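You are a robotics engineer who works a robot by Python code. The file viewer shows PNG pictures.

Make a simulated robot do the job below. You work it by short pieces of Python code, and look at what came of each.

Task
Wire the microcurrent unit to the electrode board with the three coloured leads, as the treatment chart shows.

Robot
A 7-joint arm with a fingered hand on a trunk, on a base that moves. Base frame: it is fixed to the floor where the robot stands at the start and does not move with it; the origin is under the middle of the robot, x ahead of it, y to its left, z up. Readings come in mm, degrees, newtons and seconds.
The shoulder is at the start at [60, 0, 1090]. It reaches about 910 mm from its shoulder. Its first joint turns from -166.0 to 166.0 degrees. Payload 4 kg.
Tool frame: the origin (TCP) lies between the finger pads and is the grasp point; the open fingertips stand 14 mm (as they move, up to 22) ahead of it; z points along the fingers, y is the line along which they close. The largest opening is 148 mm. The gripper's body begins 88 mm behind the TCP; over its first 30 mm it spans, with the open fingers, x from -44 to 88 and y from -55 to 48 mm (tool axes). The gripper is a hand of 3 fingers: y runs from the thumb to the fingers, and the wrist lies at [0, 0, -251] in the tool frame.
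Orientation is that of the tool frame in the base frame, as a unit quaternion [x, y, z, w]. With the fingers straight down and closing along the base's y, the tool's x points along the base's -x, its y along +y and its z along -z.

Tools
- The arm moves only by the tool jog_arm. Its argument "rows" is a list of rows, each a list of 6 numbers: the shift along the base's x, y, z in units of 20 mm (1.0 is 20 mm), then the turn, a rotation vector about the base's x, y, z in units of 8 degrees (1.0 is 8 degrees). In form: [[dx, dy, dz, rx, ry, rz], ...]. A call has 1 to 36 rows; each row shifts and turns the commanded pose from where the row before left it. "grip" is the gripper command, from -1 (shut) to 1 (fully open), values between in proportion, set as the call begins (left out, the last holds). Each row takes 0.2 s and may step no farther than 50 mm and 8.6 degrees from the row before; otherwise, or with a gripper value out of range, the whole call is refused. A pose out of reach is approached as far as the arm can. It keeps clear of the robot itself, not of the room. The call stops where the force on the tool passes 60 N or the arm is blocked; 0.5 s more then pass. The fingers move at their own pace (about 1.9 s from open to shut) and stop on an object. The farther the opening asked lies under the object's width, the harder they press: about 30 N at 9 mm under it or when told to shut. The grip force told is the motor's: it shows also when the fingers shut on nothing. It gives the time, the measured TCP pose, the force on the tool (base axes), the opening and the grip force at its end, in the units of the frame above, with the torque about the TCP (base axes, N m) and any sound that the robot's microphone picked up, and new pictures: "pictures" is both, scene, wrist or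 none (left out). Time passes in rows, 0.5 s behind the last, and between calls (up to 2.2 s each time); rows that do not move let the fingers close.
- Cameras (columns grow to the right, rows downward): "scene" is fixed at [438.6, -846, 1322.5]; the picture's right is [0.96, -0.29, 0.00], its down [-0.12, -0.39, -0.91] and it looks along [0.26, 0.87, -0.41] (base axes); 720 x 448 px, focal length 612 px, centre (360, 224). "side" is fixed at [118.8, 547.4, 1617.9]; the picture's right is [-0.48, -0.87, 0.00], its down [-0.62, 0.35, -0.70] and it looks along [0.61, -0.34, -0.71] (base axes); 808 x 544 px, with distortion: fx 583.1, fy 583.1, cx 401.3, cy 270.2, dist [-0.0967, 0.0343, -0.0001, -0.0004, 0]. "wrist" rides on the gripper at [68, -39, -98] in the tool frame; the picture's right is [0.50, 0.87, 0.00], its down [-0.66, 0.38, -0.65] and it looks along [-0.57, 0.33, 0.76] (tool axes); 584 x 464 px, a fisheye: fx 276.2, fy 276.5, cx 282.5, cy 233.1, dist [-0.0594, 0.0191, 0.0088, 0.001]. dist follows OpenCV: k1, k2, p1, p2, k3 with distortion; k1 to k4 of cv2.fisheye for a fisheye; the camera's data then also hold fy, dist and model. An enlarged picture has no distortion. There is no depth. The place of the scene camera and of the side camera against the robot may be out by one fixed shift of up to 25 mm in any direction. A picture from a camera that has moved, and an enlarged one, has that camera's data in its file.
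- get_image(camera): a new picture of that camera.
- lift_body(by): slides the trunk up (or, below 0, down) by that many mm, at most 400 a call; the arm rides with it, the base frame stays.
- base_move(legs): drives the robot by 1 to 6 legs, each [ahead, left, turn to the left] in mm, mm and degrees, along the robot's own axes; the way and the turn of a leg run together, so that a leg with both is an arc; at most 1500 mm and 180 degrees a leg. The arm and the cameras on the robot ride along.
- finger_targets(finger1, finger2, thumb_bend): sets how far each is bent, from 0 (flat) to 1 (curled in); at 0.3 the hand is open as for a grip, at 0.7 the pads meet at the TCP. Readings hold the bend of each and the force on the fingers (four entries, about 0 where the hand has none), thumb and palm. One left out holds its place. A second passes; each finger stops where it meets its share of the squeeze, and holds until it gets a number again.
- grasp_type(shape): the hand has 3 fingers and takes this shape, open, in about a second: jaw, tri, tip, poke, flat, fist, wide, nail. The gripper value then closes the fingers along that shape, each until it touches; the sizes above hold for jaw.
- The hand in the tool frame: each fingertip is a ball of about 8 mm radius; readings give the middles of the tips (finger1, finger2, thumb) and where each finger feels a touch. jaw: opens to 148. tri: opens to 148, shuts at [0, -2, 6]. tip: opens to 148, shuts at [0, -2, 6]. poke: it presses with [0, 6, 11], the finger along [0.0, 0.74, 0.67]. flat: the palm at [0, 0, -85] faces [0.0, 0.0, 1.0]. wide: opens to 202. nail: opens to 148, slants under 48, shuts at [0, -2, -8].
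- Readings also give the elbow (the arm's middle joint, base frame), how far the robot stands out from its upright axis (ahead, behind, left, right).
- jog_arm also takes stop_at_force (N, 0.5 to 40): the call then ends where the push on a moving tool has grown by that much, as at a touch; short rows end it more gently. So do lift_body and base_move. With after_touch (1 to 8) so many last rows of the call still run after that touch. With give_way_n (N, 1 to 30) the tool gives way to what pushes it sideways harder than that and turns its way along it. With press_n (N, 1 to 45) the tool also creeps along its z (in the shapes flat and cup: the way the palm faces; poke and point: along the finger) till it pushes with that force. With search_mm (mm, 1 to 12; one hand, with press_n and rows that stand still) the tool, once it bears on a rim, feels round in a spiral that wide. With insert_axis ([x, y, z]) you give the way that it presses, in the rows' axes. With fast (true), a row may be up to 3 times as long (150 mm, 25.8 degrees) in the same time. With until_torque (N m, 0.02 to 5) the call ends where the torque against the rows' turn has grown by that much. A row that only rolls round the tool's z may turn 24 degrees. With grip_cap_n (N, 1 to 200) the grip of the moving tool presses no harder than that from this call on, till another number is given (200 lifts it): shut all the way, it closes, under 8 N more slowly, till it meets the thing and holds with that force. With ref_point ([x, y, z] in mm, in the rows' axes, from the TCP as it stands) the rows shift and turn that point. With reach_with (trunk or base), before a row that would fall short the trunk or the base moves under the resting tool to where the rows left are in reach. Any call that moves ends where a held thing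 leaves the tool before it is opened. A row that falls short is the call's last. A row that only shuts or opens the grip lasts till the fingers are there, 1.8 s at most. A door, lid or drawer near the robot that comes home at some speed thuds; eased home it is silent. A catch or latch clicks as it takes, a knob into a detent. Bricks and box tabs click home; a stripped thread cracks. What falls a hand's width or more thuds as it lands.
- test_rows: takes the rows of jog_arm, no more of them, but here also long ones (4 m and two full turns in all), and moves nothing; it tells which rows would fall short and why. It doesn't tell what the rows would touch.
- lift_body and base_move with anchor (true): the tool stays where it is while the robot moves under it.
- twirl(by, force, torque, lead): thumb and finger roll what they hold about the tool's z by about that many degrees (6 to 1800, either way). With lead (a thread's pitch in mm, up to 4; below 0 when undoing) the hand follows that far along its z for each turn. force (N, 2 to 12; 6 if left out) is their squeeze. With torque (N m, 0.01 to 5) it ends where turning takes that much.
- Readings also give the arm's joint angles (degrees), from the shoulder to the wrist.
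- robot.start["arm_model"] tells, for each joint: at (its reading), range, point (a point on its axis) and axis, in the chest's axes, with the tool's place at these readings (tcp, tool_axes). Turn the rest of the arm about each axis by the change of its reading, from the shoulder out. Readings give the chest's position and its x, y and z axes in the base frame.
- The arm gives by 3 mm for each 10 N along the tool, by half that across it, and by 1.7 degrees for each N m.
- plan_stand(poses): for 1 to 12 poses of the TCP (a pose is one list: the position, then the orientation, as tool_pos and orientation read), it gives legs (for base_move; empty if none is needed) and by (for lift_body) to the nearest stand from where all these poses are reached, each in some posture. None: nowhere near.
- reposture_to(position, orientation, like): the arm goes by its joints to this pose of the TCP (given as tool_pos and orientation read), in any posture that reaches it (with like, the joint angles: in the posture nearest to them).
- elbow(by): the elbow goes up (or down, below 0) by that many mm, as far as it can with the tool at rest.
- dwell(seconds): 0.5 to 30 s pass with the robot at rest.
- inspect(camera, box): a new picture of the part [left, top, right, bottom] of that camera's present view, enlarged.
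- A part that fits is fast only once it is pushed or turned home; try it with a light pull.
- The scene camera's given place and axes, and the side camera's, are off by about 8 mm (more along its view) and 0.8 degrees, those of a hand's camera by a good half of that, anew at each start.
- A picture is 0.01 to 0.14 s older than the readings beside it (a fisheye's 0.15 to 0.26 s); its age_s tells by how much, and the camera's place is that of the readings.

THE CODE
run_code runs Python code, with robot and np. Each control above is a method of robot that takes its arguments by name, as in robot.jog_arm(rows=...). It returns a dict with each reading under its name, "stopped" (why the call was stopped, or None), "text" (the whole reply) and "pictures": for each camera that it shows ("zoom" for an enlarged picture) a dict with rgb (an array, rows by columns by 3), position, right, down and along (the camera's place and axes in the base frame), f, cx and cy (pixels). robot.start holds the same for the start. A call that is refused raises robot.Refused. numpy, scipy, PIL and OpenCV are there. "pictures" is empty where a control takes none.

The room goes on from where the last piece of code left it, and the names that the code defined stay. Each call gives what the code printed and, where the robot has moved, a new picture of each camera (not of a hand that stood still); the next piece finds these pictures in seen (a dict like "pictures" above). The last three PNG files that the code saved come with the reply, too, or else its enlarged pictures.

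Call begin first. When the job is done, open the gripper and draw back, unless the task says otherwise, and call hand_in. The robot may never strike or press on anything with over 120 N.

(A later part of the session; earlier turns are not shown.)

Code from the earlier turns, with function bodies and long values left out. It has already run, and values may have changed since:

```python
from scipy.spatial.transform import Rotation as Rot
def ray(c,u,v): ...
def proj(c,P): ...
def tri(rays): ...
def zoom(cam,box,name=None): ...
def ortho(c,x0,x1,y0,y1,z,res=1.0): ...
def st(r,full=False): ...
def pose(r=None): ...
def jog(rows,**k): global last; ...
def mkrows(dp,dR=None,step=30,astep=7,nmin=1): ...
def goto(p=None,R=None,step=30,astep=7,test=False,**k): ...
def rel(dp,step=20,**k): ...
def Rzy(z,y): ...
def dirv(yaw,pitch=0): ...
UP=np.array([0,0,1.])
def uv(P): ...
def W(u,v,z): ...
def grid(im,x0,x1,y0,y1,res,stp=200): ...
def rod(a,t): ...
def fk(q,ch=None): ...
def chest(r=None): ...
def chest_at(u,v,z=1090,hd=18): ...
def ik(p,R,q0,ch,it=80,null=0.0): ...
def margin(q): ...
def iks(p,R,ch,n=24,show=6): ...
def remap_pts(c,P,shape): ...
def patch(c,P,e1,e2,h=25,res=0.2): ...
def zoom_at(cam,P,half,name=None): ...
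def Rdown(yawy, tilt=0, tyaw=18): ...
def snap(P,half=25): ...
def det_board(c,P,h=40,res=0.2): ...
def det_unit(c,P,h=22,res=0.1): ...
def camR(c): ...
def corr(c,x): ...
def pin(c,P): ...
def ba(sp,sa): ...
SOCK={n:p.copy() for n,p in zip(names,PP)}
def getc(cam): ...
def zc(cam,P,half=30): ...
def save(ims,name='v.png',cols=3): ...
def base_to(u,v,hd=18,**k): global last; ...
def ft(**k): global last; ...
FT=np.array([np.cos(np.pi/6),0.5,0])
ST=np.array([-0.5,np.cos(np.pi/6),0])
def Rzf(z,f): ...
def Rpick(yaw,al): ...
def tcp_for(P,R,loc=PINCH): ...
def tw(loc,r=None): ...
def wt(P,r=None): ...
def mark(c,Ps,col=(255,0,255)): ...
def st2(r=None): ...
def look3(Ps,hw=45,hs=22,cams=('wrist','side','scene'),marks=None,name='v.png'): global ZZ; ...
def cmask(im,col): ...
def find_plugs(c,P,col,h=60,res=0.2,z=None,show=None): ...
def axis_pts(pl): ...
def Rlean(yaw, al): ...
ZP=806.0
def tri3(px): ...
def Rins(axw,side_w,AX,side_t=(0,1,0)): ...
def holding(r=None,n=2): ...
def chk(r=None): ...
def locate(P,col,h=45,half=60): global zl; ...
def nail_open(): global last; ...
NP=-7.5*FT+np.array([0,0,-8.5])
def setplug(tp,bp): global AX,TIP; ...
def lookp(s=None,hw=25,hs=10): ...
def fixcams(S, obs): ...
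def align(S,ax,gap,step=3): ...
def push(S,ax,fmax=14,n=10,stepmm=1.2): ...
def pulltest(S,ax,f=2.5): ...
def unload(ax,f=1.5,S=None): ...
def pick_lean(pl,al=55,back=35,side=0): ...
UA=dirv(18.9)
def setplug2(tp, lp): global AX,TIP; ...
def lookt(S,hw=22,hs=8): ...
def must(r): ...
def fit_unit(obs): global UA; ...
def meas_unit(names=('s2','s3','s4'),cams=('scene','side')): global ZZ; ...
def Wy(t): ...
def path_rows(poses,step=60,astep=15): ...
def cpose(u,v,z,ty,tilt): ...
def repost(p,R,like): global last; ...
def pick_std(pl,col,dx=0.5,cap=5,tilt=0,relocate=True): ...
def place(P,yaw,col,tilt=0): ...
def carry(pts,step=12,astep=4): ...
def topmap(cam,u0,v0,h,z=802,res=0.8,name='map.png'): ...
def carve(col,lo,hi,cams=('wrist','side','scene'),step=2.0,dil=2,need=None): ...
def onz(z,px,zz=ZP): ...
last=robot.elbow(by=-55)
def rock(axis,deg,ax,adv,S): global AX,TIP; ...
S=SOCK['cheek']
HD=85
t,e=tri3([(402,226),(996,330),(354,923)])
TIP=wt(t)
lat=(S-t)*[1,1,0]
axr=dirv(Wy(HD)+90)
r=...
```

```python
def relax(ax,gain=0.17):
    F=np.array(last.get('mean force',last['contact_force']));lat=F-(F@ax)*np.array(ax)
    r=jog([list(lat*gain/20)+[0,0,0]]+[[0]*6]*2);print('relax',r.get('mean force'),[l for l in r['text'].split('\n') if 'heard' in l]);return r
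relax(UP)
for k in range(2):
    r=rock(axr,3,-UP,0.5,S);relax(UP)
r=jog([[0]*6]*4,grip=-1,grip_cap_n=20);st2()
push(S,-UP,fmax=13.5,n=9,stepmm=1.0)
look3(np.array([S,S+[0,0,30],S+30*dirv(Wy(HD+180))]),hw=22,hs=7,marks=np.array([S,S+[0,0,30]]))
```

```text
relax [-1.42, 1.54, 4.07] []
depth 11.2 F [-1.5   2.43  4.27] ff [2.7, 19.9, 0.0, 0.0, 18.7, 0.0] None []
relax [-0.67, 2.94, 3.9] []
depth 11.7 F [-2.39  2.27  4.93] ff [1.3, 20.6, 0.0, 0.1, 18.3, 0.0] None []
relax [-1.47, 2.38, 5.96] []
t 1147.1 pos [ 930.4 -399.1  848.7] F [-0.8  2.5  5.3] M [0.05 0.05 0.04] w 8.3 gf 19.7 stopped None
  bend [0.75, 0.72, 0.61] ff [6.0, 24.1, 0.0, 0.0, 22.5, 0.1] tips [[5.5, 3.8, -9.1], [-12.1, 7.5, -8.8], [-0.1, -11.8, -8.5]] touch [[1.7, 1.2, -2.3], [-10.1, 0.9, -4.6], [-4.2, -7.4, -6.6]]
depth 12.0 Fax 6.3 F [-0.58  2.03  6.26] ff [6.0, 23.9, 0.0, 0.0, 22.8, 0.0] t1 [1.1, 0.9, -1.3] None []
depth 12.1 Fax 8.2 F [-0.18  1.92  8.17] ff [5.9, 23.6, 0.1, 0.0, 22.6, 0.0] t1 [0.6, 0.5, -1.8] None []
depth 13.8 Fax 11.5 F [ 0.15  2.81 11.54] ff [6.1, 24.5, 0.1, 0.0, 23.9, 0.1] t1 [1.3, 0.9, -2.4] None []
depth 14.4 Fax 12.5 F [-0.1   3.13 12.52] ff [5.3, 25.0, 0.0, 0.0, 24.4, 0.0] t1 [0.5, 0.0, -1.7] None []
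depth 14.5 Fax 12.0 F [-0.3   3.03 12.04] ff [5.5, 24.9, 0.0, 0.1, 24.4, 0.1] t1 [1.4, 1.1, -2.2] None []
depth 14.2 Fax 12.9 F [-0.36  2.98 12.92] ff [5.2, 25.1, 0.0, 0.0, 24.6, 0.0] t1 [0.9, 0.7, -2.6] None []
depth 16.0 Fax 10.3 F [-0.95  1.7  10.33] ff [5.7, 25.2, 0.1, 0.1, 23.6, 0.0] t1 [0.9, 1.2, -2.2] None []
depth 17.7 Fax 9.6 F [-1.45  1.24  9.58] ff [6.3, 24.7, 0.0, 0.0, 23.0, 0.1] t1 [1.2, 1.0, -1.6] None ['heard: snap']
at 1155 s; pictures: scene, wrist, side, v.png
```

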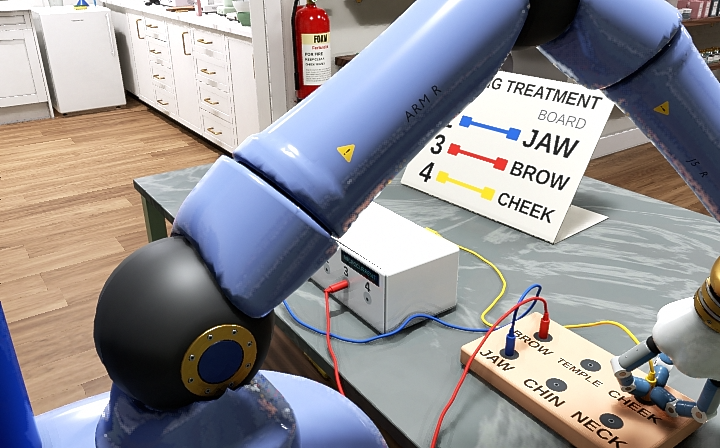

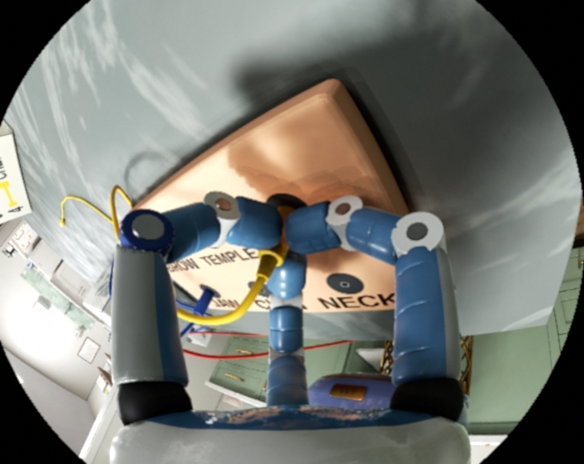

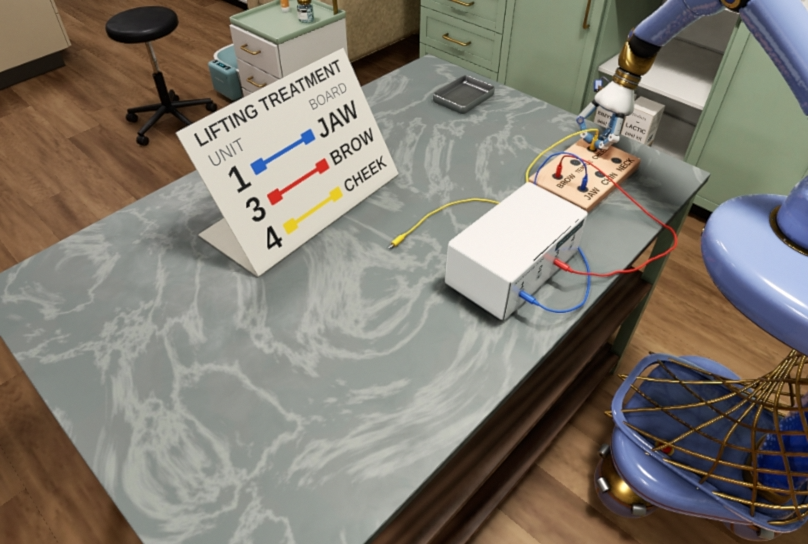

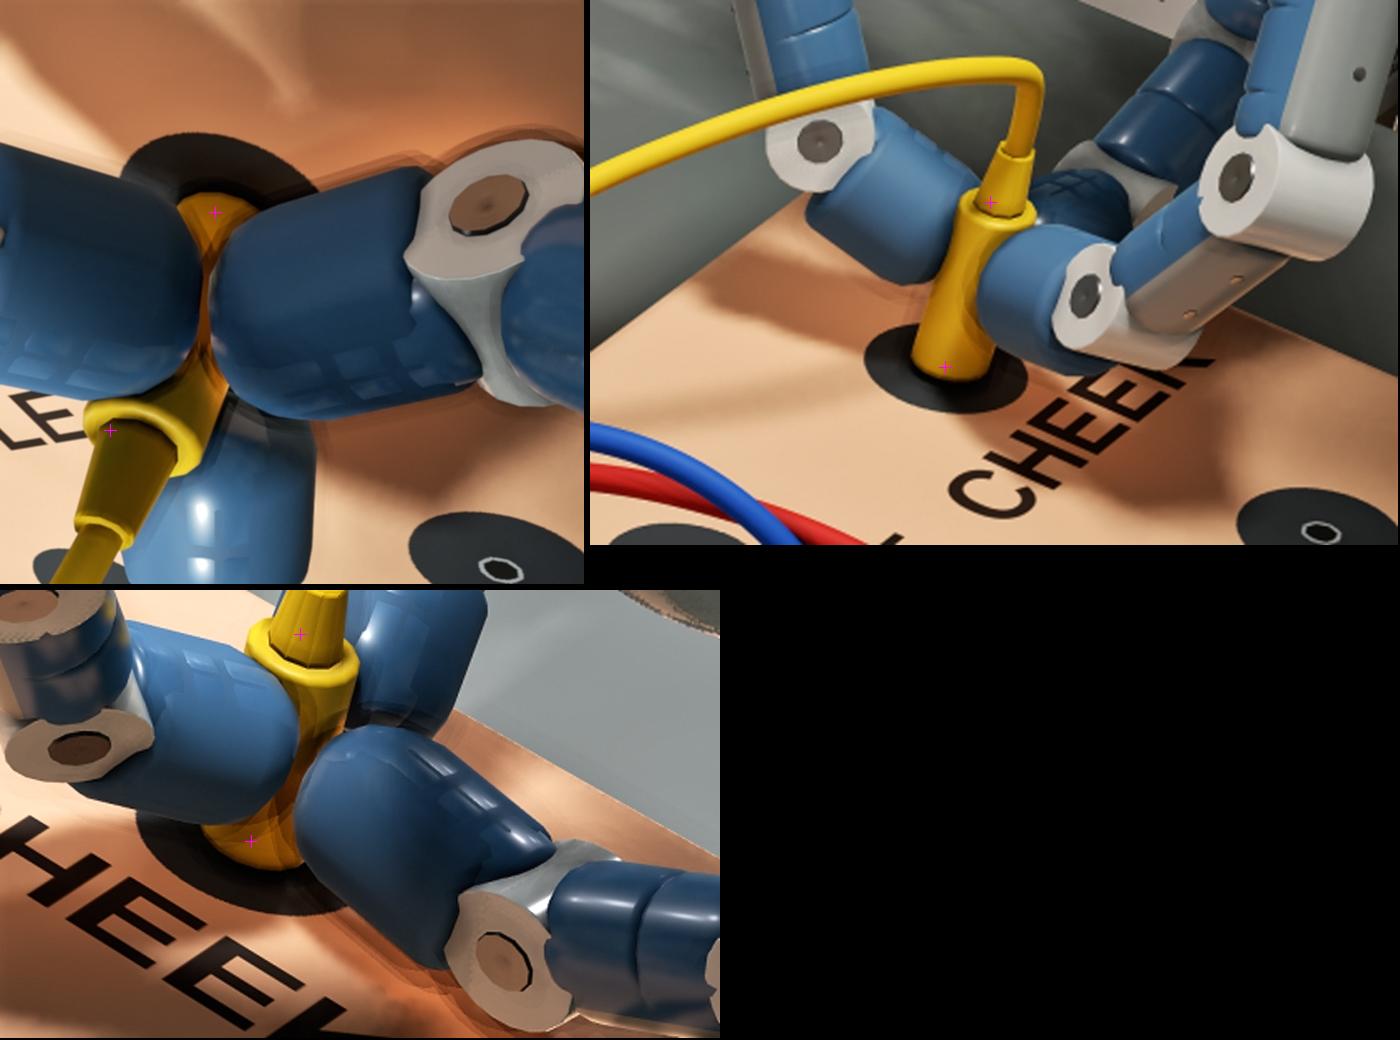

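```python
relax(UP)
push(S,-UP,fmax=13,n=4,stepmm=0.8);st2()
unload(-UP,f=3)
r=jog([[0]*6]*3,grip=-0.75);st2()
r=rel([0,0,7],step=2);st(r)
r=jog([[0]*6]*2,grip=-0.62);st(r)
back=-dirv(Wy(HD))
r=rel(back*22+[0,0,8],step=4,stop_at_force=3);st(r);must(r)
r=rel(back*40+[0,0,35],step=8);must(r)
r=rel([0,0,60],step=15);must(r)
look3(np.array([S,S+[0,0,45]]),hw=30,hs=12,marks=np.array([S,S+[0,0,37.5]]))
```

```text
relax [-1.68, 0.81, 9.6] []
depth 19.3 Fax 9.2 F [-1.56  0.55  9.21] ff [7.1, 24.6, 0.0, 0.0, 23.1, 0.0] t1 [0.9, 1.2, -1.9] None []
depth 19.7 Fax 10.4 F [-3.22  1.41 10.37] ff [6.7, 25.0, 0.0, 0.0, 22.7, 0.0] t1 [0.8, 1.4, -2.5] None []
depth 19.1 Fax 13.6 F [-0.98  2.52 13.64] ff [7.3, 24.1, 0.0, 0.0, 24.7, 0.0] t1 [1.8, 1.4, -2.4] None []
t 1159.7 pos [ 929.3 -400.1  841.6] F [-1.4  2.3 14.4] M [ 0.05  0.07 -0.02] w 9.2 gf 19.8 stopped None
  bend [0.75, 0.72, 0.61] ff [7.3, 24.1, 0.0, 0.0, 24.7, 0.0] tips [[6.1, 4.0, -8.7], [-13.1, 6.4, -9.9], [0.1, -12.9, -9.1]] touch [[1.8, 1.4, -2.4], [-9.9, 0.2, -5.1], [-2.6, -8.7, -6.8]]
unloaded to 1.5
t 1169.2 pos [ 928.3 -400.8  841.8] F [0.1 0.  0.9] M [-0.01  0.01  0.01] w 18.1 gf 0.0 stopped None
  bend [0.71, 0.7, 0.58] ff [0.0, 0.0, 0.1, 0.0, 0.1, 0.0] tips [[14.1, 9.5, -7.9], [-14.5, 8.8, -7.3], [0.3, -16.7, -8.4]] touch None
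t 1170.2 pos [ 928.4 -399.3  848.6] F [-0.4  0.6  0.2] M [-0.02  0.03  0.02] w 18.1 gf 0.0 stopped None
t 1171.4 pos [ 929.3 -400.3  849.2] F [ 0.5  0.6 -0.1] M [0.05 0.03 0.01] w 27.2 gf 0.1 stopped None
t 1173.0 pos [ 933.1 -421.9  857.5] F [ 0.  -0.1 -0.4] M [0.02 0.03 0.01] w 27.2 gf 0.1 stopped None
at 1176 s; pictures: scene, wrist, side, v.png
```

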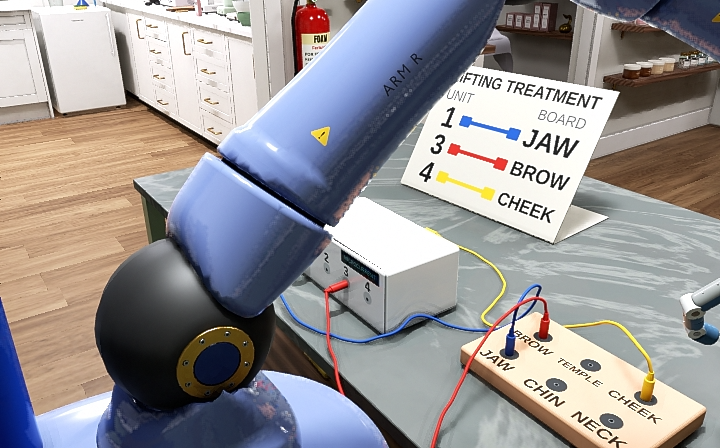

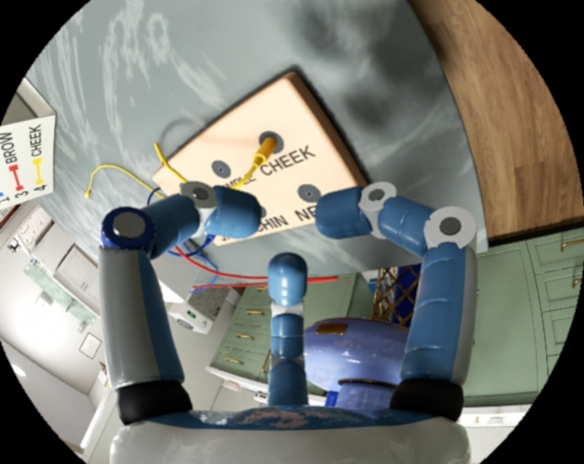

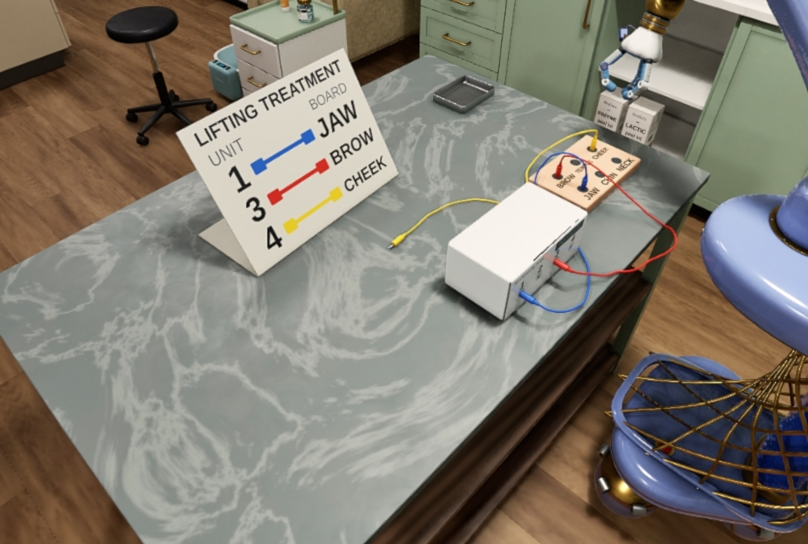

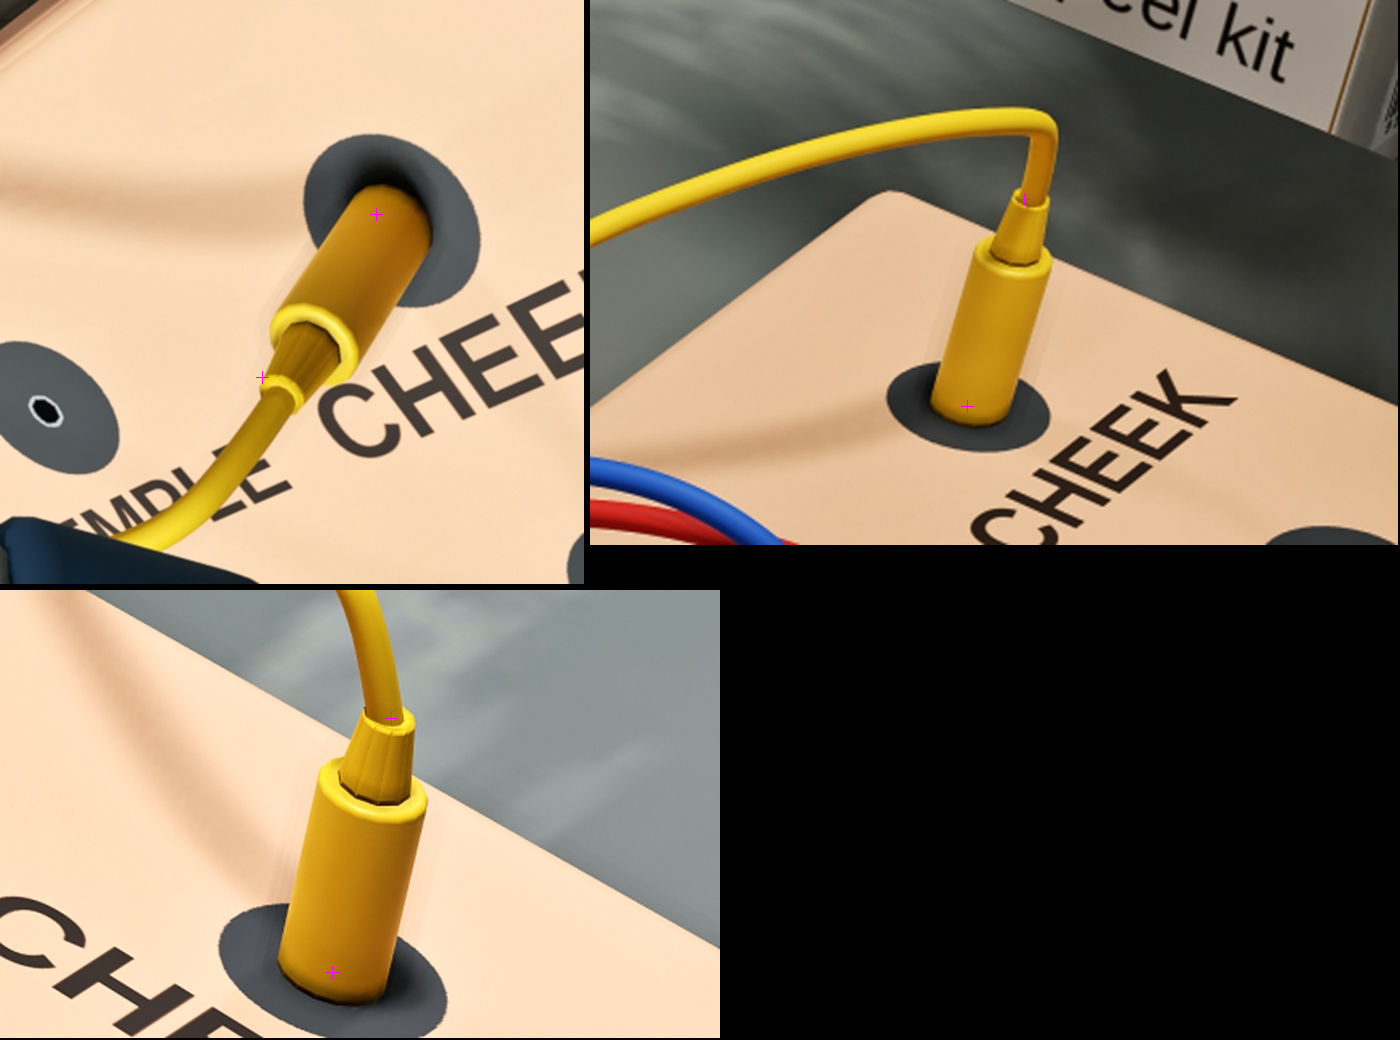

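```python
r=goto(W(790,-640,1040),Rpick(Wy(90),70),step=20);must(r);print(r['joint angles'])
base_to(205,-330)
robot.dwell(seconds=0.5)
zl=zc('wrist',W(760,-440,810),110)
zs=zc('side',W(895,-140,ZP),50);q=find_plugs(zs,W(895,-140,ZP),'yellow',h=60);pl=q[0]
o=iks(pl['c'],Rpick(pl['yaw'],55),chest(),n=20,show=3)
```

```text
[-21.7, 77.5, -98.7, 84.7, 89.9, 114.8, 172.4]
base [ 203.91 -332.9  1087.7 ] [300.6, -252.4, 19.1] None
yellow centre [894.34 148.59 806.  ] uv [ 896.48 -135.05] yaw 112.7 L 29.8 w 14.2
   [  5.  82.  31.  35.   5.  66. -35.] margin 33.0 elbow uv [ 602. -337. 1105.]
   [-16.  84. -43.  35. -99. -81. 128.] margin 33.0 elbow uv [ 595. -259. 1096.]
   [ -3.  79.   3.  35.  34.  69. -44.] margin 33.0 elbow uv [ 601. -308. 1114.]
at 1182 s; pictures: scene, wrist, side, 1352_zoom.png, 1353_zoom.png
```

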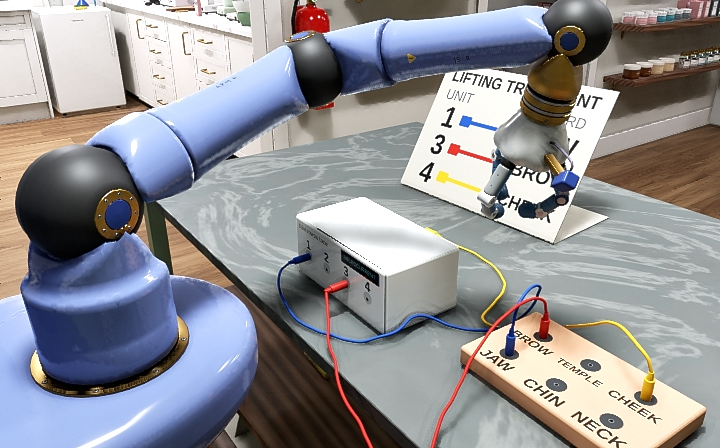

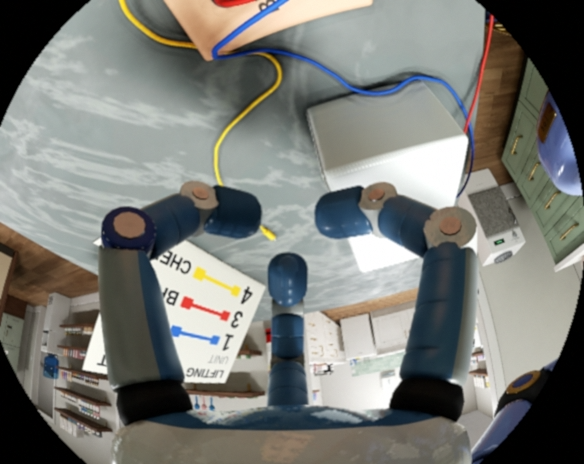

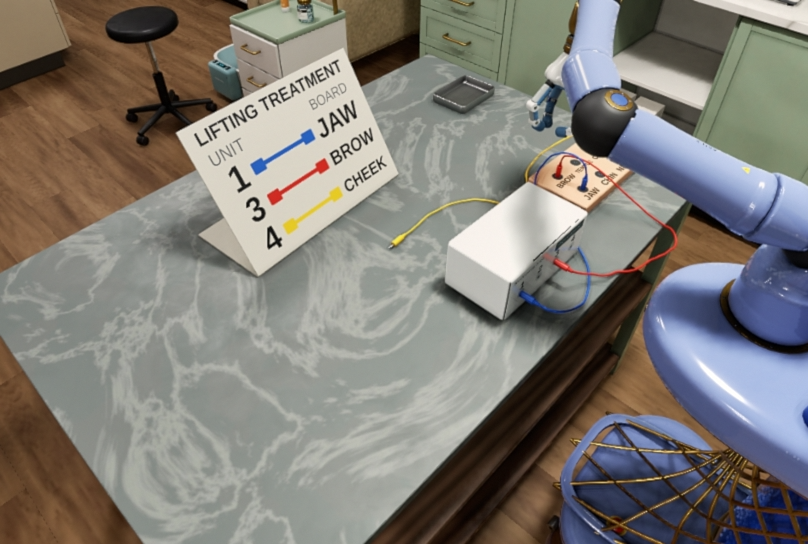

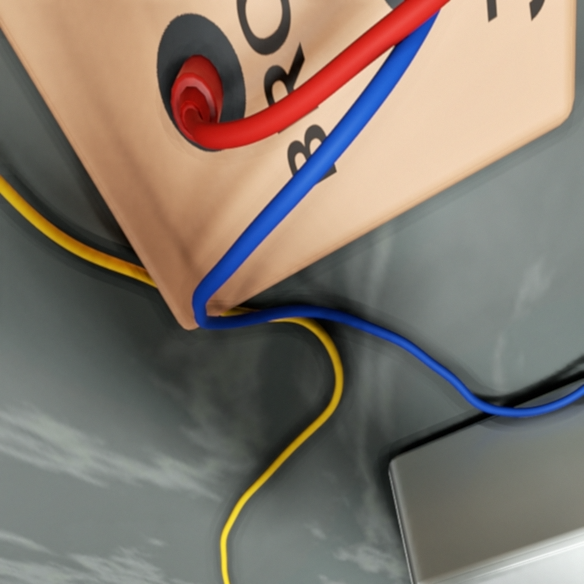

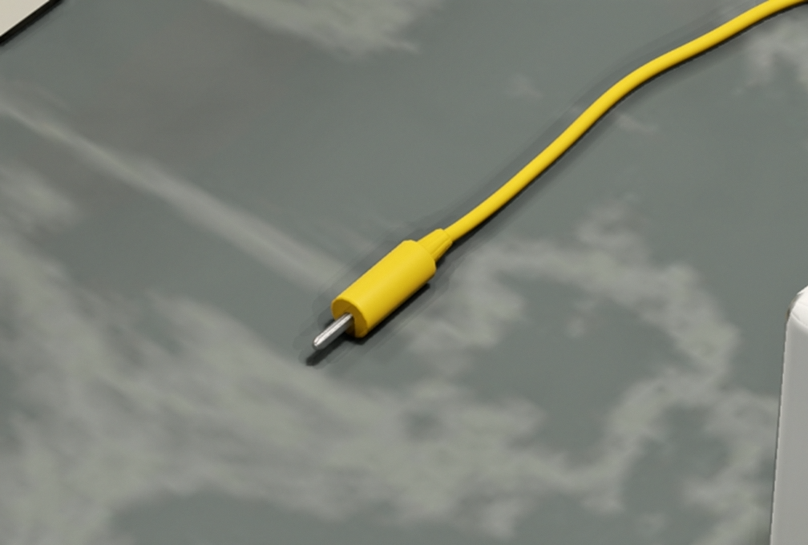

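```python
p0,R0=pose();print(uv(p0),R0.apply([0,0,1]))
R1=Rdown(Wy(300))
print(np.degrees(((R1*R0.inv()).as_rotvec())))
y=R0.apply([0,1,0]);y0=np.degrees(np.arctan2(y[1],y[0]));print(y0)
r=goto(W(800,-330,1040),Rdown(y0+60),step=20);must(r);print(r['joint angles'])
r=goto(W(820,-250,1030),Rdown(y0+150),step=20);must(r);print(r['joint angles'])
R=Rpick(pl['yaw'],55)
print(np.degrees(((R*pose()[1].inv()).as_rotvec())))
Pt=tcp_for(pl['c']+[0,0,62]-40*dirv(pl['yaw']),R,NP)
t=robot.test_rows(rows=path_rows([(Pt+[0,0,80],R),(Pt,R),(tcp_for(pl['c'],R,NP),R)]))['text'];print(t)
```

```text
[ 762.34 -427.71  990.2 ] [-0.06  0.32 -0.95]
[  3.17 -27.98 170.63]
146.70803211413894
[-37.7, 62.4, -87.7, 72.4, 62.5, 96.1, 136.7]
[-39.6, 59.4, -75.5, 65.0, 56.5, 91.5, 60.8]
[ 33.94 -24.39 111.91]
every row is in reach
fingertips at the last pose, as now bent (base frame): [[885.0, 172.0, 824.0], [913.0, 155.0, 806.0], [878.0, 140.0, 806.0]]
at 1187 s; pictures: scene, wrist, side
```

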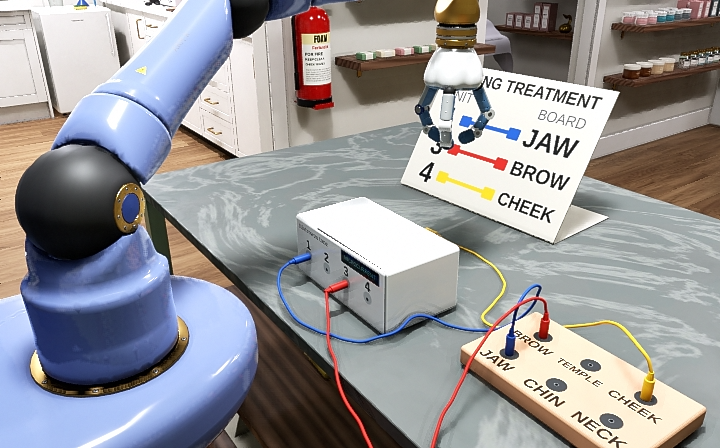

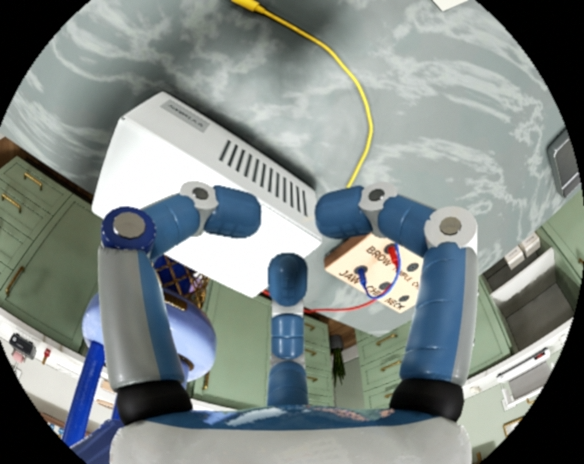

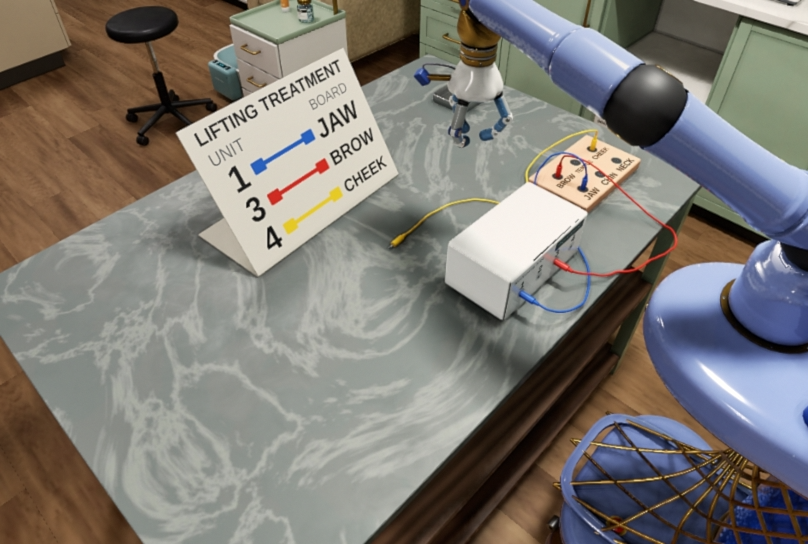

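```python
last=robot.elbow(by=80);print(last['joint angles'])
jog([[0]*6]*2,grip=-0.5,grip_cap_n=200)
r=goto(Pt+[0,0,100],R,step=20);must(r);print(r['joint angles'])
r=goto(Pt,R,step=15);must(r);print(r['joint angles'],np.linalg.norm(pose()[0]-Pt))
pl2=locate(pl['c'],'yellow',h=45)
```

```text
[-21.8, 41.9, -27.3, 64.9, 18.2, 77.5, 79.2]
[1.9, 67.2, 11.0, 32.1, 25.1, 82.8, -34.8]
[2.5, 73.2, 11.7, 38.0, 25.1, 72.6, -40.9] 2.288334387080465
yellow centre [895.51 146.98 806.  ] uv [ 897.1  -136.94] yaw 112.5 L 29.8 w 13.2
at 1196 s; pictures: scene, wrist, side, 1365_zoom.png
```

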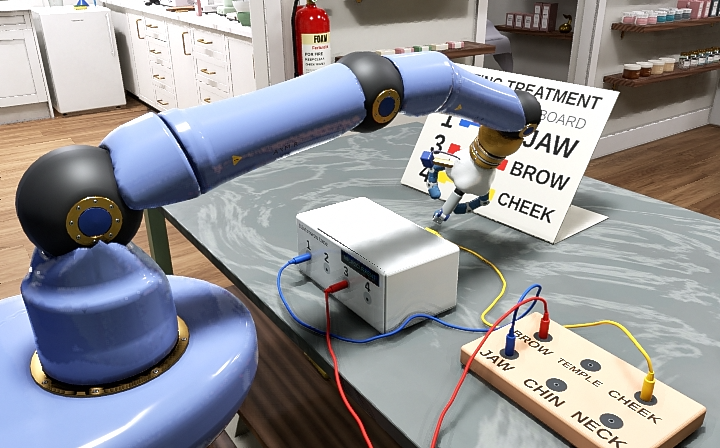

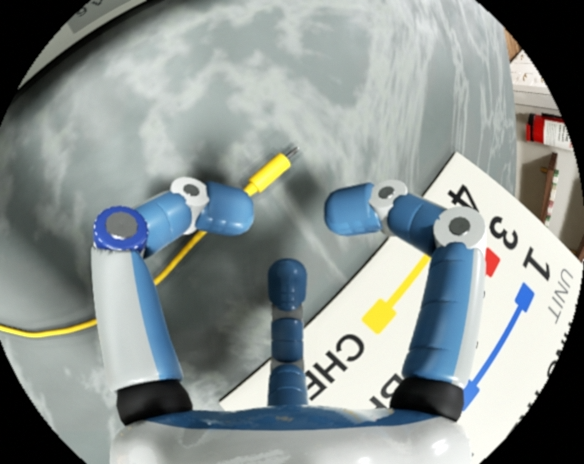

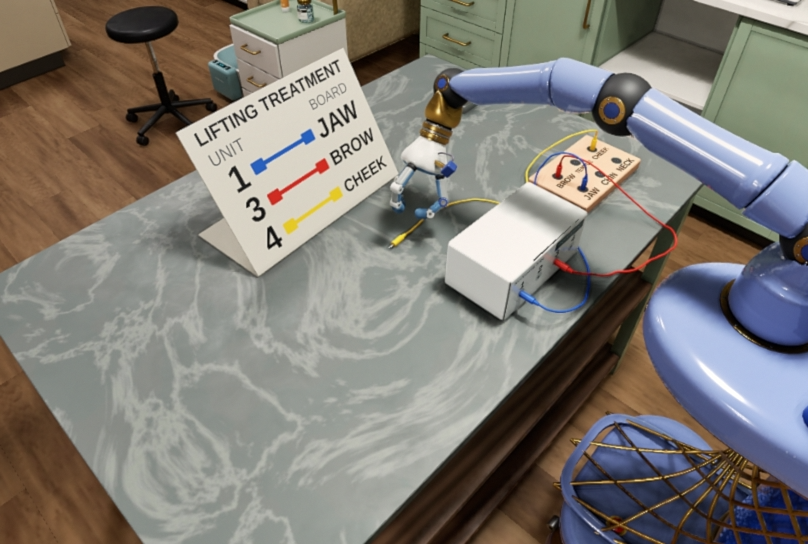

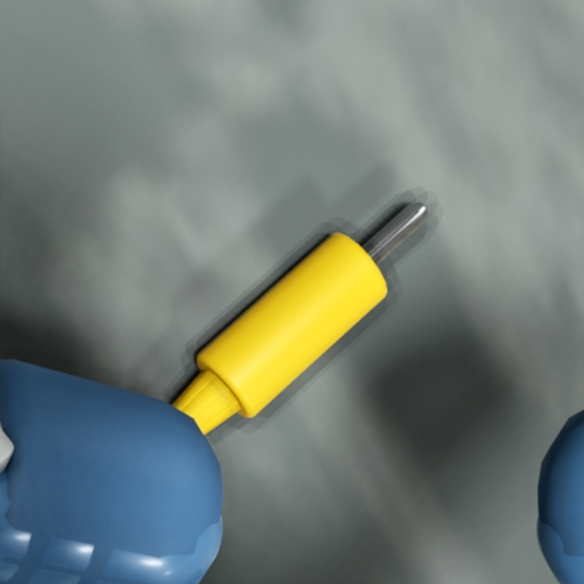

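```python
pp=dict(pl2);pp['tip']=0.7*pl2['tip']+0.3*pl['tip']
pick_lean(pp,back=35.5)
r=rel(np.array([0,0,25.])-8*dirv(108),step=5);must(r);chk()
r=rel(np.array([0,0,35.])-25*dirv(108),step=7,grip=-1,grip_cap_n=17);must(r);chk();st2()
TIP=np.array([11,7,23]);AX=np.array([0.5,0.32,0.8]);AX/=np.linalg.norm(AX)
robot.dwell(seconds=0.5);lookp()
```

```text
t 1197.7 pos [894.3 153.6 834. ] F [ 0.6 -0.3 -0.4] M [-0.03  0.01 -0.01] w 28.3 gf 0.0 stopped None
[-0.4, 77.1, 11.9, 35.7, 25.2, 69.7, -39.3]
[828.64 809.9  809.8 ] pinch off [-0.53 -3.1   4.41]
[826.43 810.72 810.5 ] [0.1, 0.0, 0.2, 0.0, 1.3, 0.0]
t 1206.4 pos [892.6 148.8 807.9] F [-0.4  0.5  5.9] M [-0.02  0.    0.  ] w 10.0 gf 4.3 stopped None
  bend [0.75, 0.72, 0.6] ff [6.4, 4.2, 0.0, 0.1, 4.9, 0.1] tips [[8.0, 4.3, -10.2], [-10.9, 8.1, -7.8], [-0.4, -13.3, -7.8]] touch [[3.5, 0.3, -3.1], [-8.3, 1.3, -2.0], [-3.5, -9.2, -1.5]]
t 1207.6 pos [890.9 146.9 817.7] F [-0.2  0.3 -0.5] M [ 0.01 -0.01  0.01] w 9.5 gf 2.9 stopped None
  bend [0.74, 0.72, 0.6] ff [0.5, 4.3, 0.1, 0.1, 4.6, 0.1] tips [[7.6, 4.5, -9.1], [-11.0, 6.9, -7.8], [0.3, -15.2, -8.5]] touch [[4.7, 1.0, -1.1], [-8.9, 1.0, -2.4], [-5.0, -9.9, -2.4]]
t 1211.9 pos [890.8 146.8 817.3] F [ 0.4 -0.1  0. ] M [-0.01  0.02  0.02] w 8.4 gf 14.4 stopped None
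  bend [0.75, 0.72, 0.6] ff [7.6, 13.9, 0.0, 0.1, 15.1, 0.0] tips [[6.3, 3.1, -10.4], [-10.4, 7.2, -7.7], [0.6, -15.0, -7.9]] touch [[1.7, -0.7, -3.0], [-8.3, 1.9, -2.8], [-3.7, -8.4, -2.0]]
t 1215.5 pos [904.5 114.9 878.8] F [-0.2  0.2 -0.5] M [0.02 0.02 0.03] w 8.3 gf 11.4 stopped None
  bend [0.75, 0.72, 0.6] ff [5.3, 14.0, 0.0, 0.1, 15.1, 0.0] tips [[6.3, 3.1, -10.4], [-10.4, 7.2, -7.7], [0.6, -15.0, -7.9]] touch [[2.0, 0.0, -2.3], [-7.9, 0.9, -1.9], [-4.1, -9.8, -2.4]]
at 1216 s; pictures: scene, wrist, side, v.png
```

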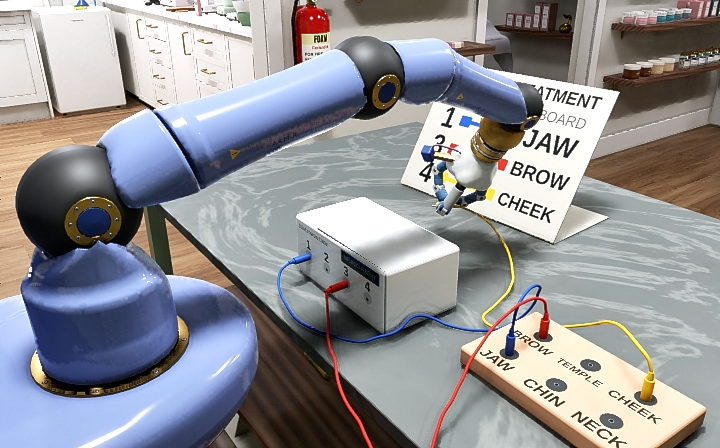

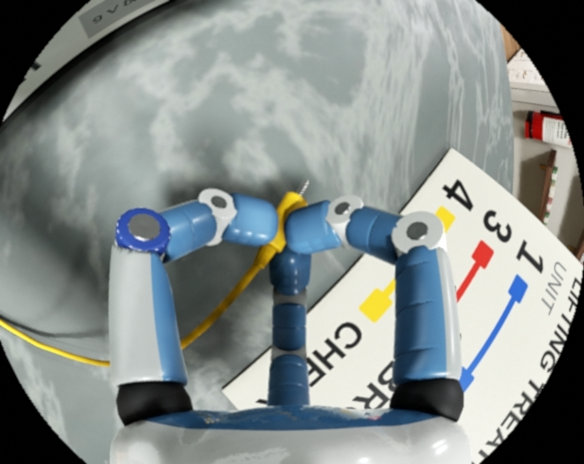

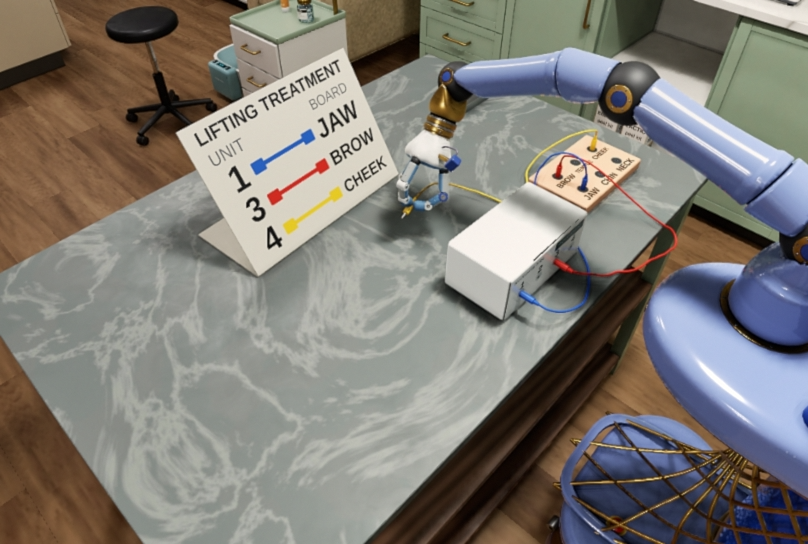

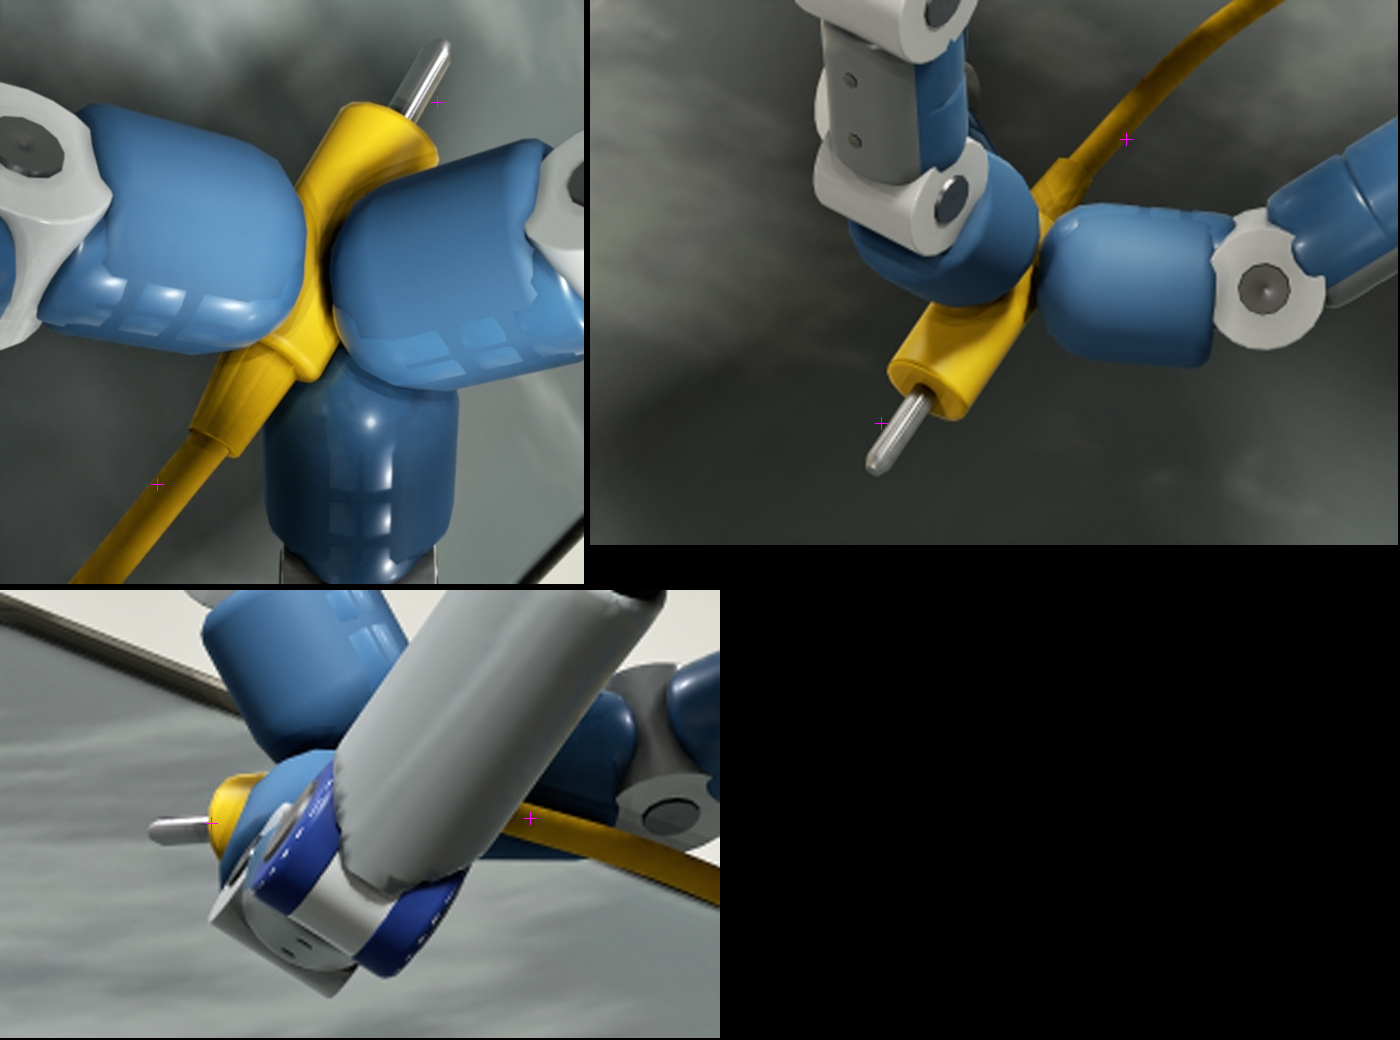

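```python
setplug([(446,42),(872,472),(149,831)],[(212,443),(1079,168),None])
for f in last['touch']:
    d=np.array(f)-TIP;pq=d-(d@AX)*AX;print('touch along %.1f s %.1f n %.1f'%(d@AX,pq@ST,pq@np.cross(ST,AX)))
```

```text
err [0.49 0.18 0.42] [0.05 0.05] len 52.92275212906998
TIP [16.01  5.76 28.33] AX [56.22 21.55 79.84] alpha 37.0182692603909 side -5.421965913308459 world axis [-44.56  83.68 -31.8 ]
  along -37.0 s -0.9 n 15.3
  along -43.3 s 10.4 n 3.7
  along -42.1 s -14.2 n 2.6
touch along -33.6 s -1.2 n 6.2
touch along -38.6 s 4.1 n -0.5
touch along -39.2 s -7.1 n -1.8
at 1216 s; pictures: none, as the robot has not moved
```

```python
def hp(u,v,z,hd,pitch=58):
    R=Rpick(Wy(hd),pitch);return tcp_for(W(u,v,z),R,NP),R
wp=[hp(880,-215,980,85),hp(850,-290,1070,55),hp(800,-400,1110,20)]
t=robot.test_rows(rows=path_rows(wp))['text'];print(t);assert 'every row' in t
for p,R in wp:
    r=goto(p,R,step=10,astep=3);must(r);chk();print(r['joint angles'],r['finger forces'],r['contact_force'])
base_to(85,-570,anchor=True);chk();print(last['joint angles'],uv(tw(NP)),last['finger forces'],last['touch'])
```

```text
every row is in reach
fingertips at the last pose, as now bent (base frame): [[892.0, -124.0, 1118.0], [892.0, -139.0, 1110.0], [876.0, -122.0, 1109.0]]
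[6.6, 52.5, 10.6, 57.9, 25.5, 68.8, -33.3] [5.1, 14.0, 0.0, 0.0, 15.0, 0.0] [0.1, 0.4, -0.8]
[10.6, 31.3, 4.6, 79.0, 30.4, 57.3, -14.9] [5.1, 14.0, 0.0, 0.1, 14.9, 0.0] [-0.2, 0.4, 0.5]
[11.1, 14.7, -5.6, 96.8, 28.2, 44.8, 8.5] [5.2, 13.9, 0.0, 0.0, 14.7, 0.0] [0.1, 0.2, 0.0]
base [  78.14 -562.06 1087.7 ] [250.4, -508.0, 19.1] None
[-16.7, 36.9, -8.2, 62.6, 11.6, 49.2, 47.7] [ 794.13 -392.39 1110.59] [5.0, 13.9, 0.1, 0.0, 14.6, 0.0] [[3.1, -0.5, -1.7], [-8.6, 1.4, -2.3], [-3.9, -9.1, -2.5]]
at 1231 s; pictures: scene, wrist, side
```

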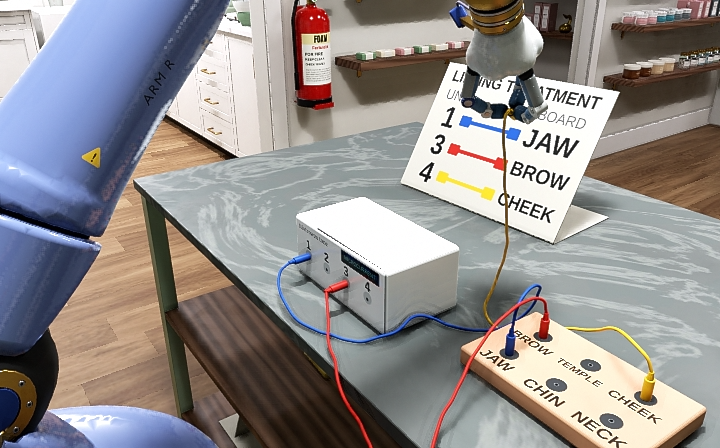

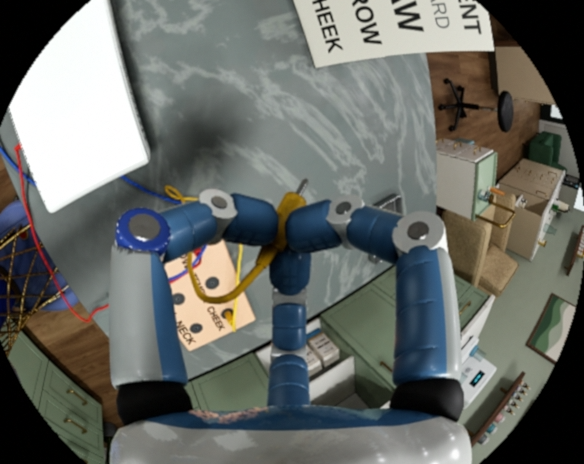

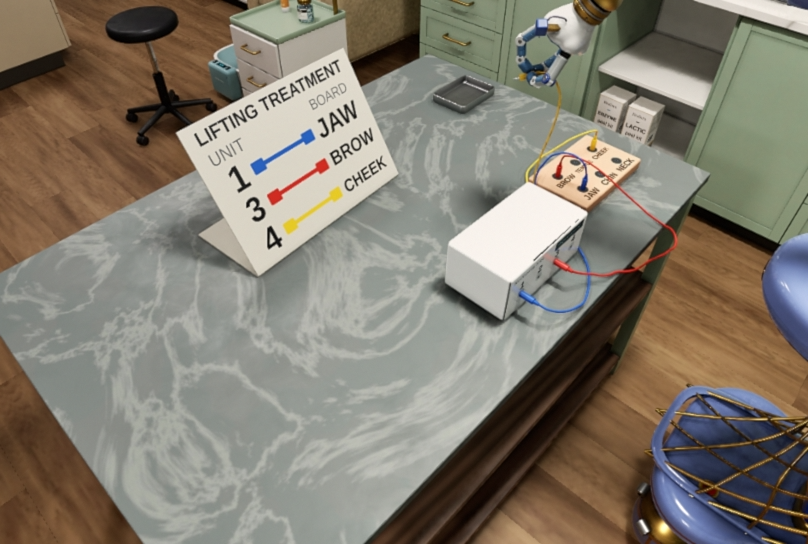

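```python
wp=[hp(700,-430,1085,10),hp(610,-420,1010,5),hp(565,-385,935,2,50)]
t=robot.test_rows(rows=path_rows(wp))['text'];print(t);assert 'every row' in t
for p,R in wp:
    r=goto(p,R,step=9,astep=3,stop_at_force=3);must(r);chk();print(r['joint angles'],r['finger forces'],r['contact_force'])
```

```text
every row is in reach
fingertips at the last pose, as now bent (base frame): [[668.0, -189.0, 945.0], [663.0, -202.0, 936.0], [654.0, -180.0, 935.0]]
[-24.6, 19.7, -14.7, 94.7, 5.6, 34.7, 59.5] [5.0, 13.8, 0.0, 0.1, 14.8, 0.0] [-1.1, -0.8, 0.0]
[-42.4, 13.7, -25.3, 119.2, -8.5, 17.0, 82.9] [5.0, 13.8, 0.0, 0.1, 14.9, 0.0] [0.9, -0.1, -0.1]
[-76.7, 27.8, -52.4, 133.8, -10.0, -6.6, 103.8] [4.9, 14.0, 0.0, 0.0, 14.7, 0.0] [-0.3, 0.1, -0.1]
at 1244 s; pictures: scene, wrist, side
```

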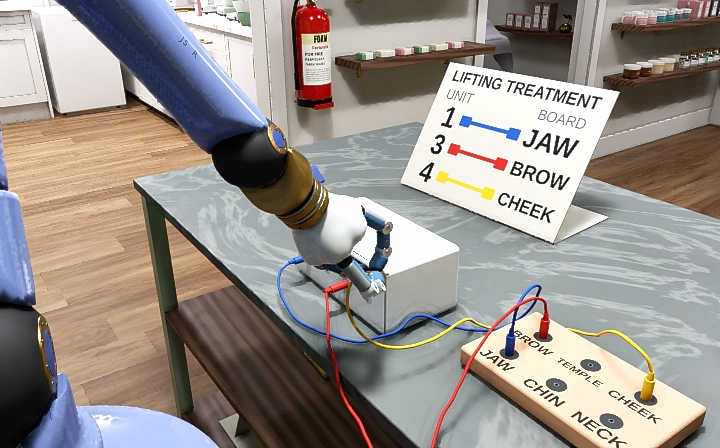

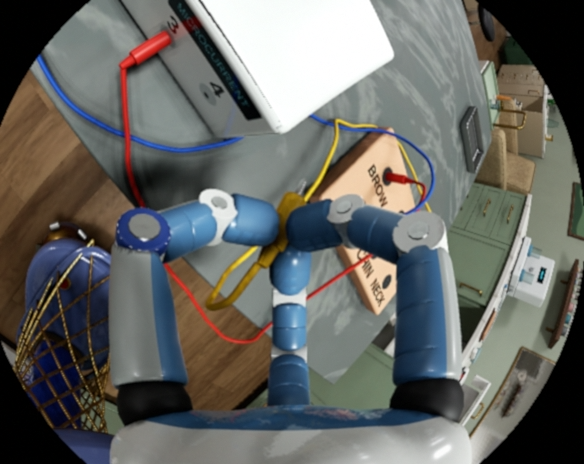

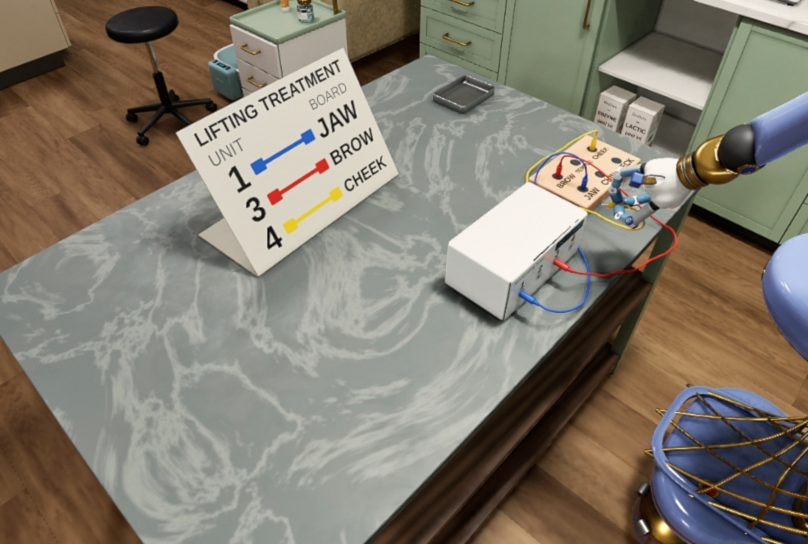

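```python
S=SOCK['s4'];LEFT=np.cross(UP,UA);roll=np.radians(15);UPR=np.cos(roll)*UP-np.sin(roll)*LEFT
Ru=Rins(UA,UPR,AX,FT)
wp=[(tcp_for(S-28*UA+[0,0,40]-15*LEFT,Ru,TIP),Ru),(tcp_for(S-22*UA+[0,0,2],Ru,TIP),Ru)]
axr=-np.cross(UPR,UA);R2=Rot.from_rotvec(np.radians(13)*axr)*Ru
t=robot.test_rows(rows=path_rows(wp+[(tcp_for(S+5*UA,Ru,TIP),Ru),(tcp_for(S+15*UA,Ru,TIP),R2)]))['text'];print(t);assert 'every row' in t
for p,R in wp:
    r=goto(p,R,step=6,astep=3,stop_at_force=3);must(r);chk();print(r['joint angles'],r['finger forces'],r['contact_force'])
robot.dwell(seconds=0.5);lookt(S)
```

```text
every row is in reach
fingertips at the last pose, as now bent (base frame): [[659.0, -121.0, 863.0], [656.0, -130.0, 849.0], [650.0, -108.0, 852.0]]
[-94.6, 50.6, -55.3, 136.8, 15.3, -22.6, 120.1] [4.2, 13.6, 0.0, 0.0, 14.6, 0.0] [-0.3, 0.5, 0.4]
[-91.3, 56.7, -49.6, 132.8, 18.3, -24.8, 121.9] [4.2, 13.7, 0.1, 0.0, 14.6, 0.0] [0.7, 0.3, -0.3]
at 1250 s; pictures: scene, wrist, side, v.png
```

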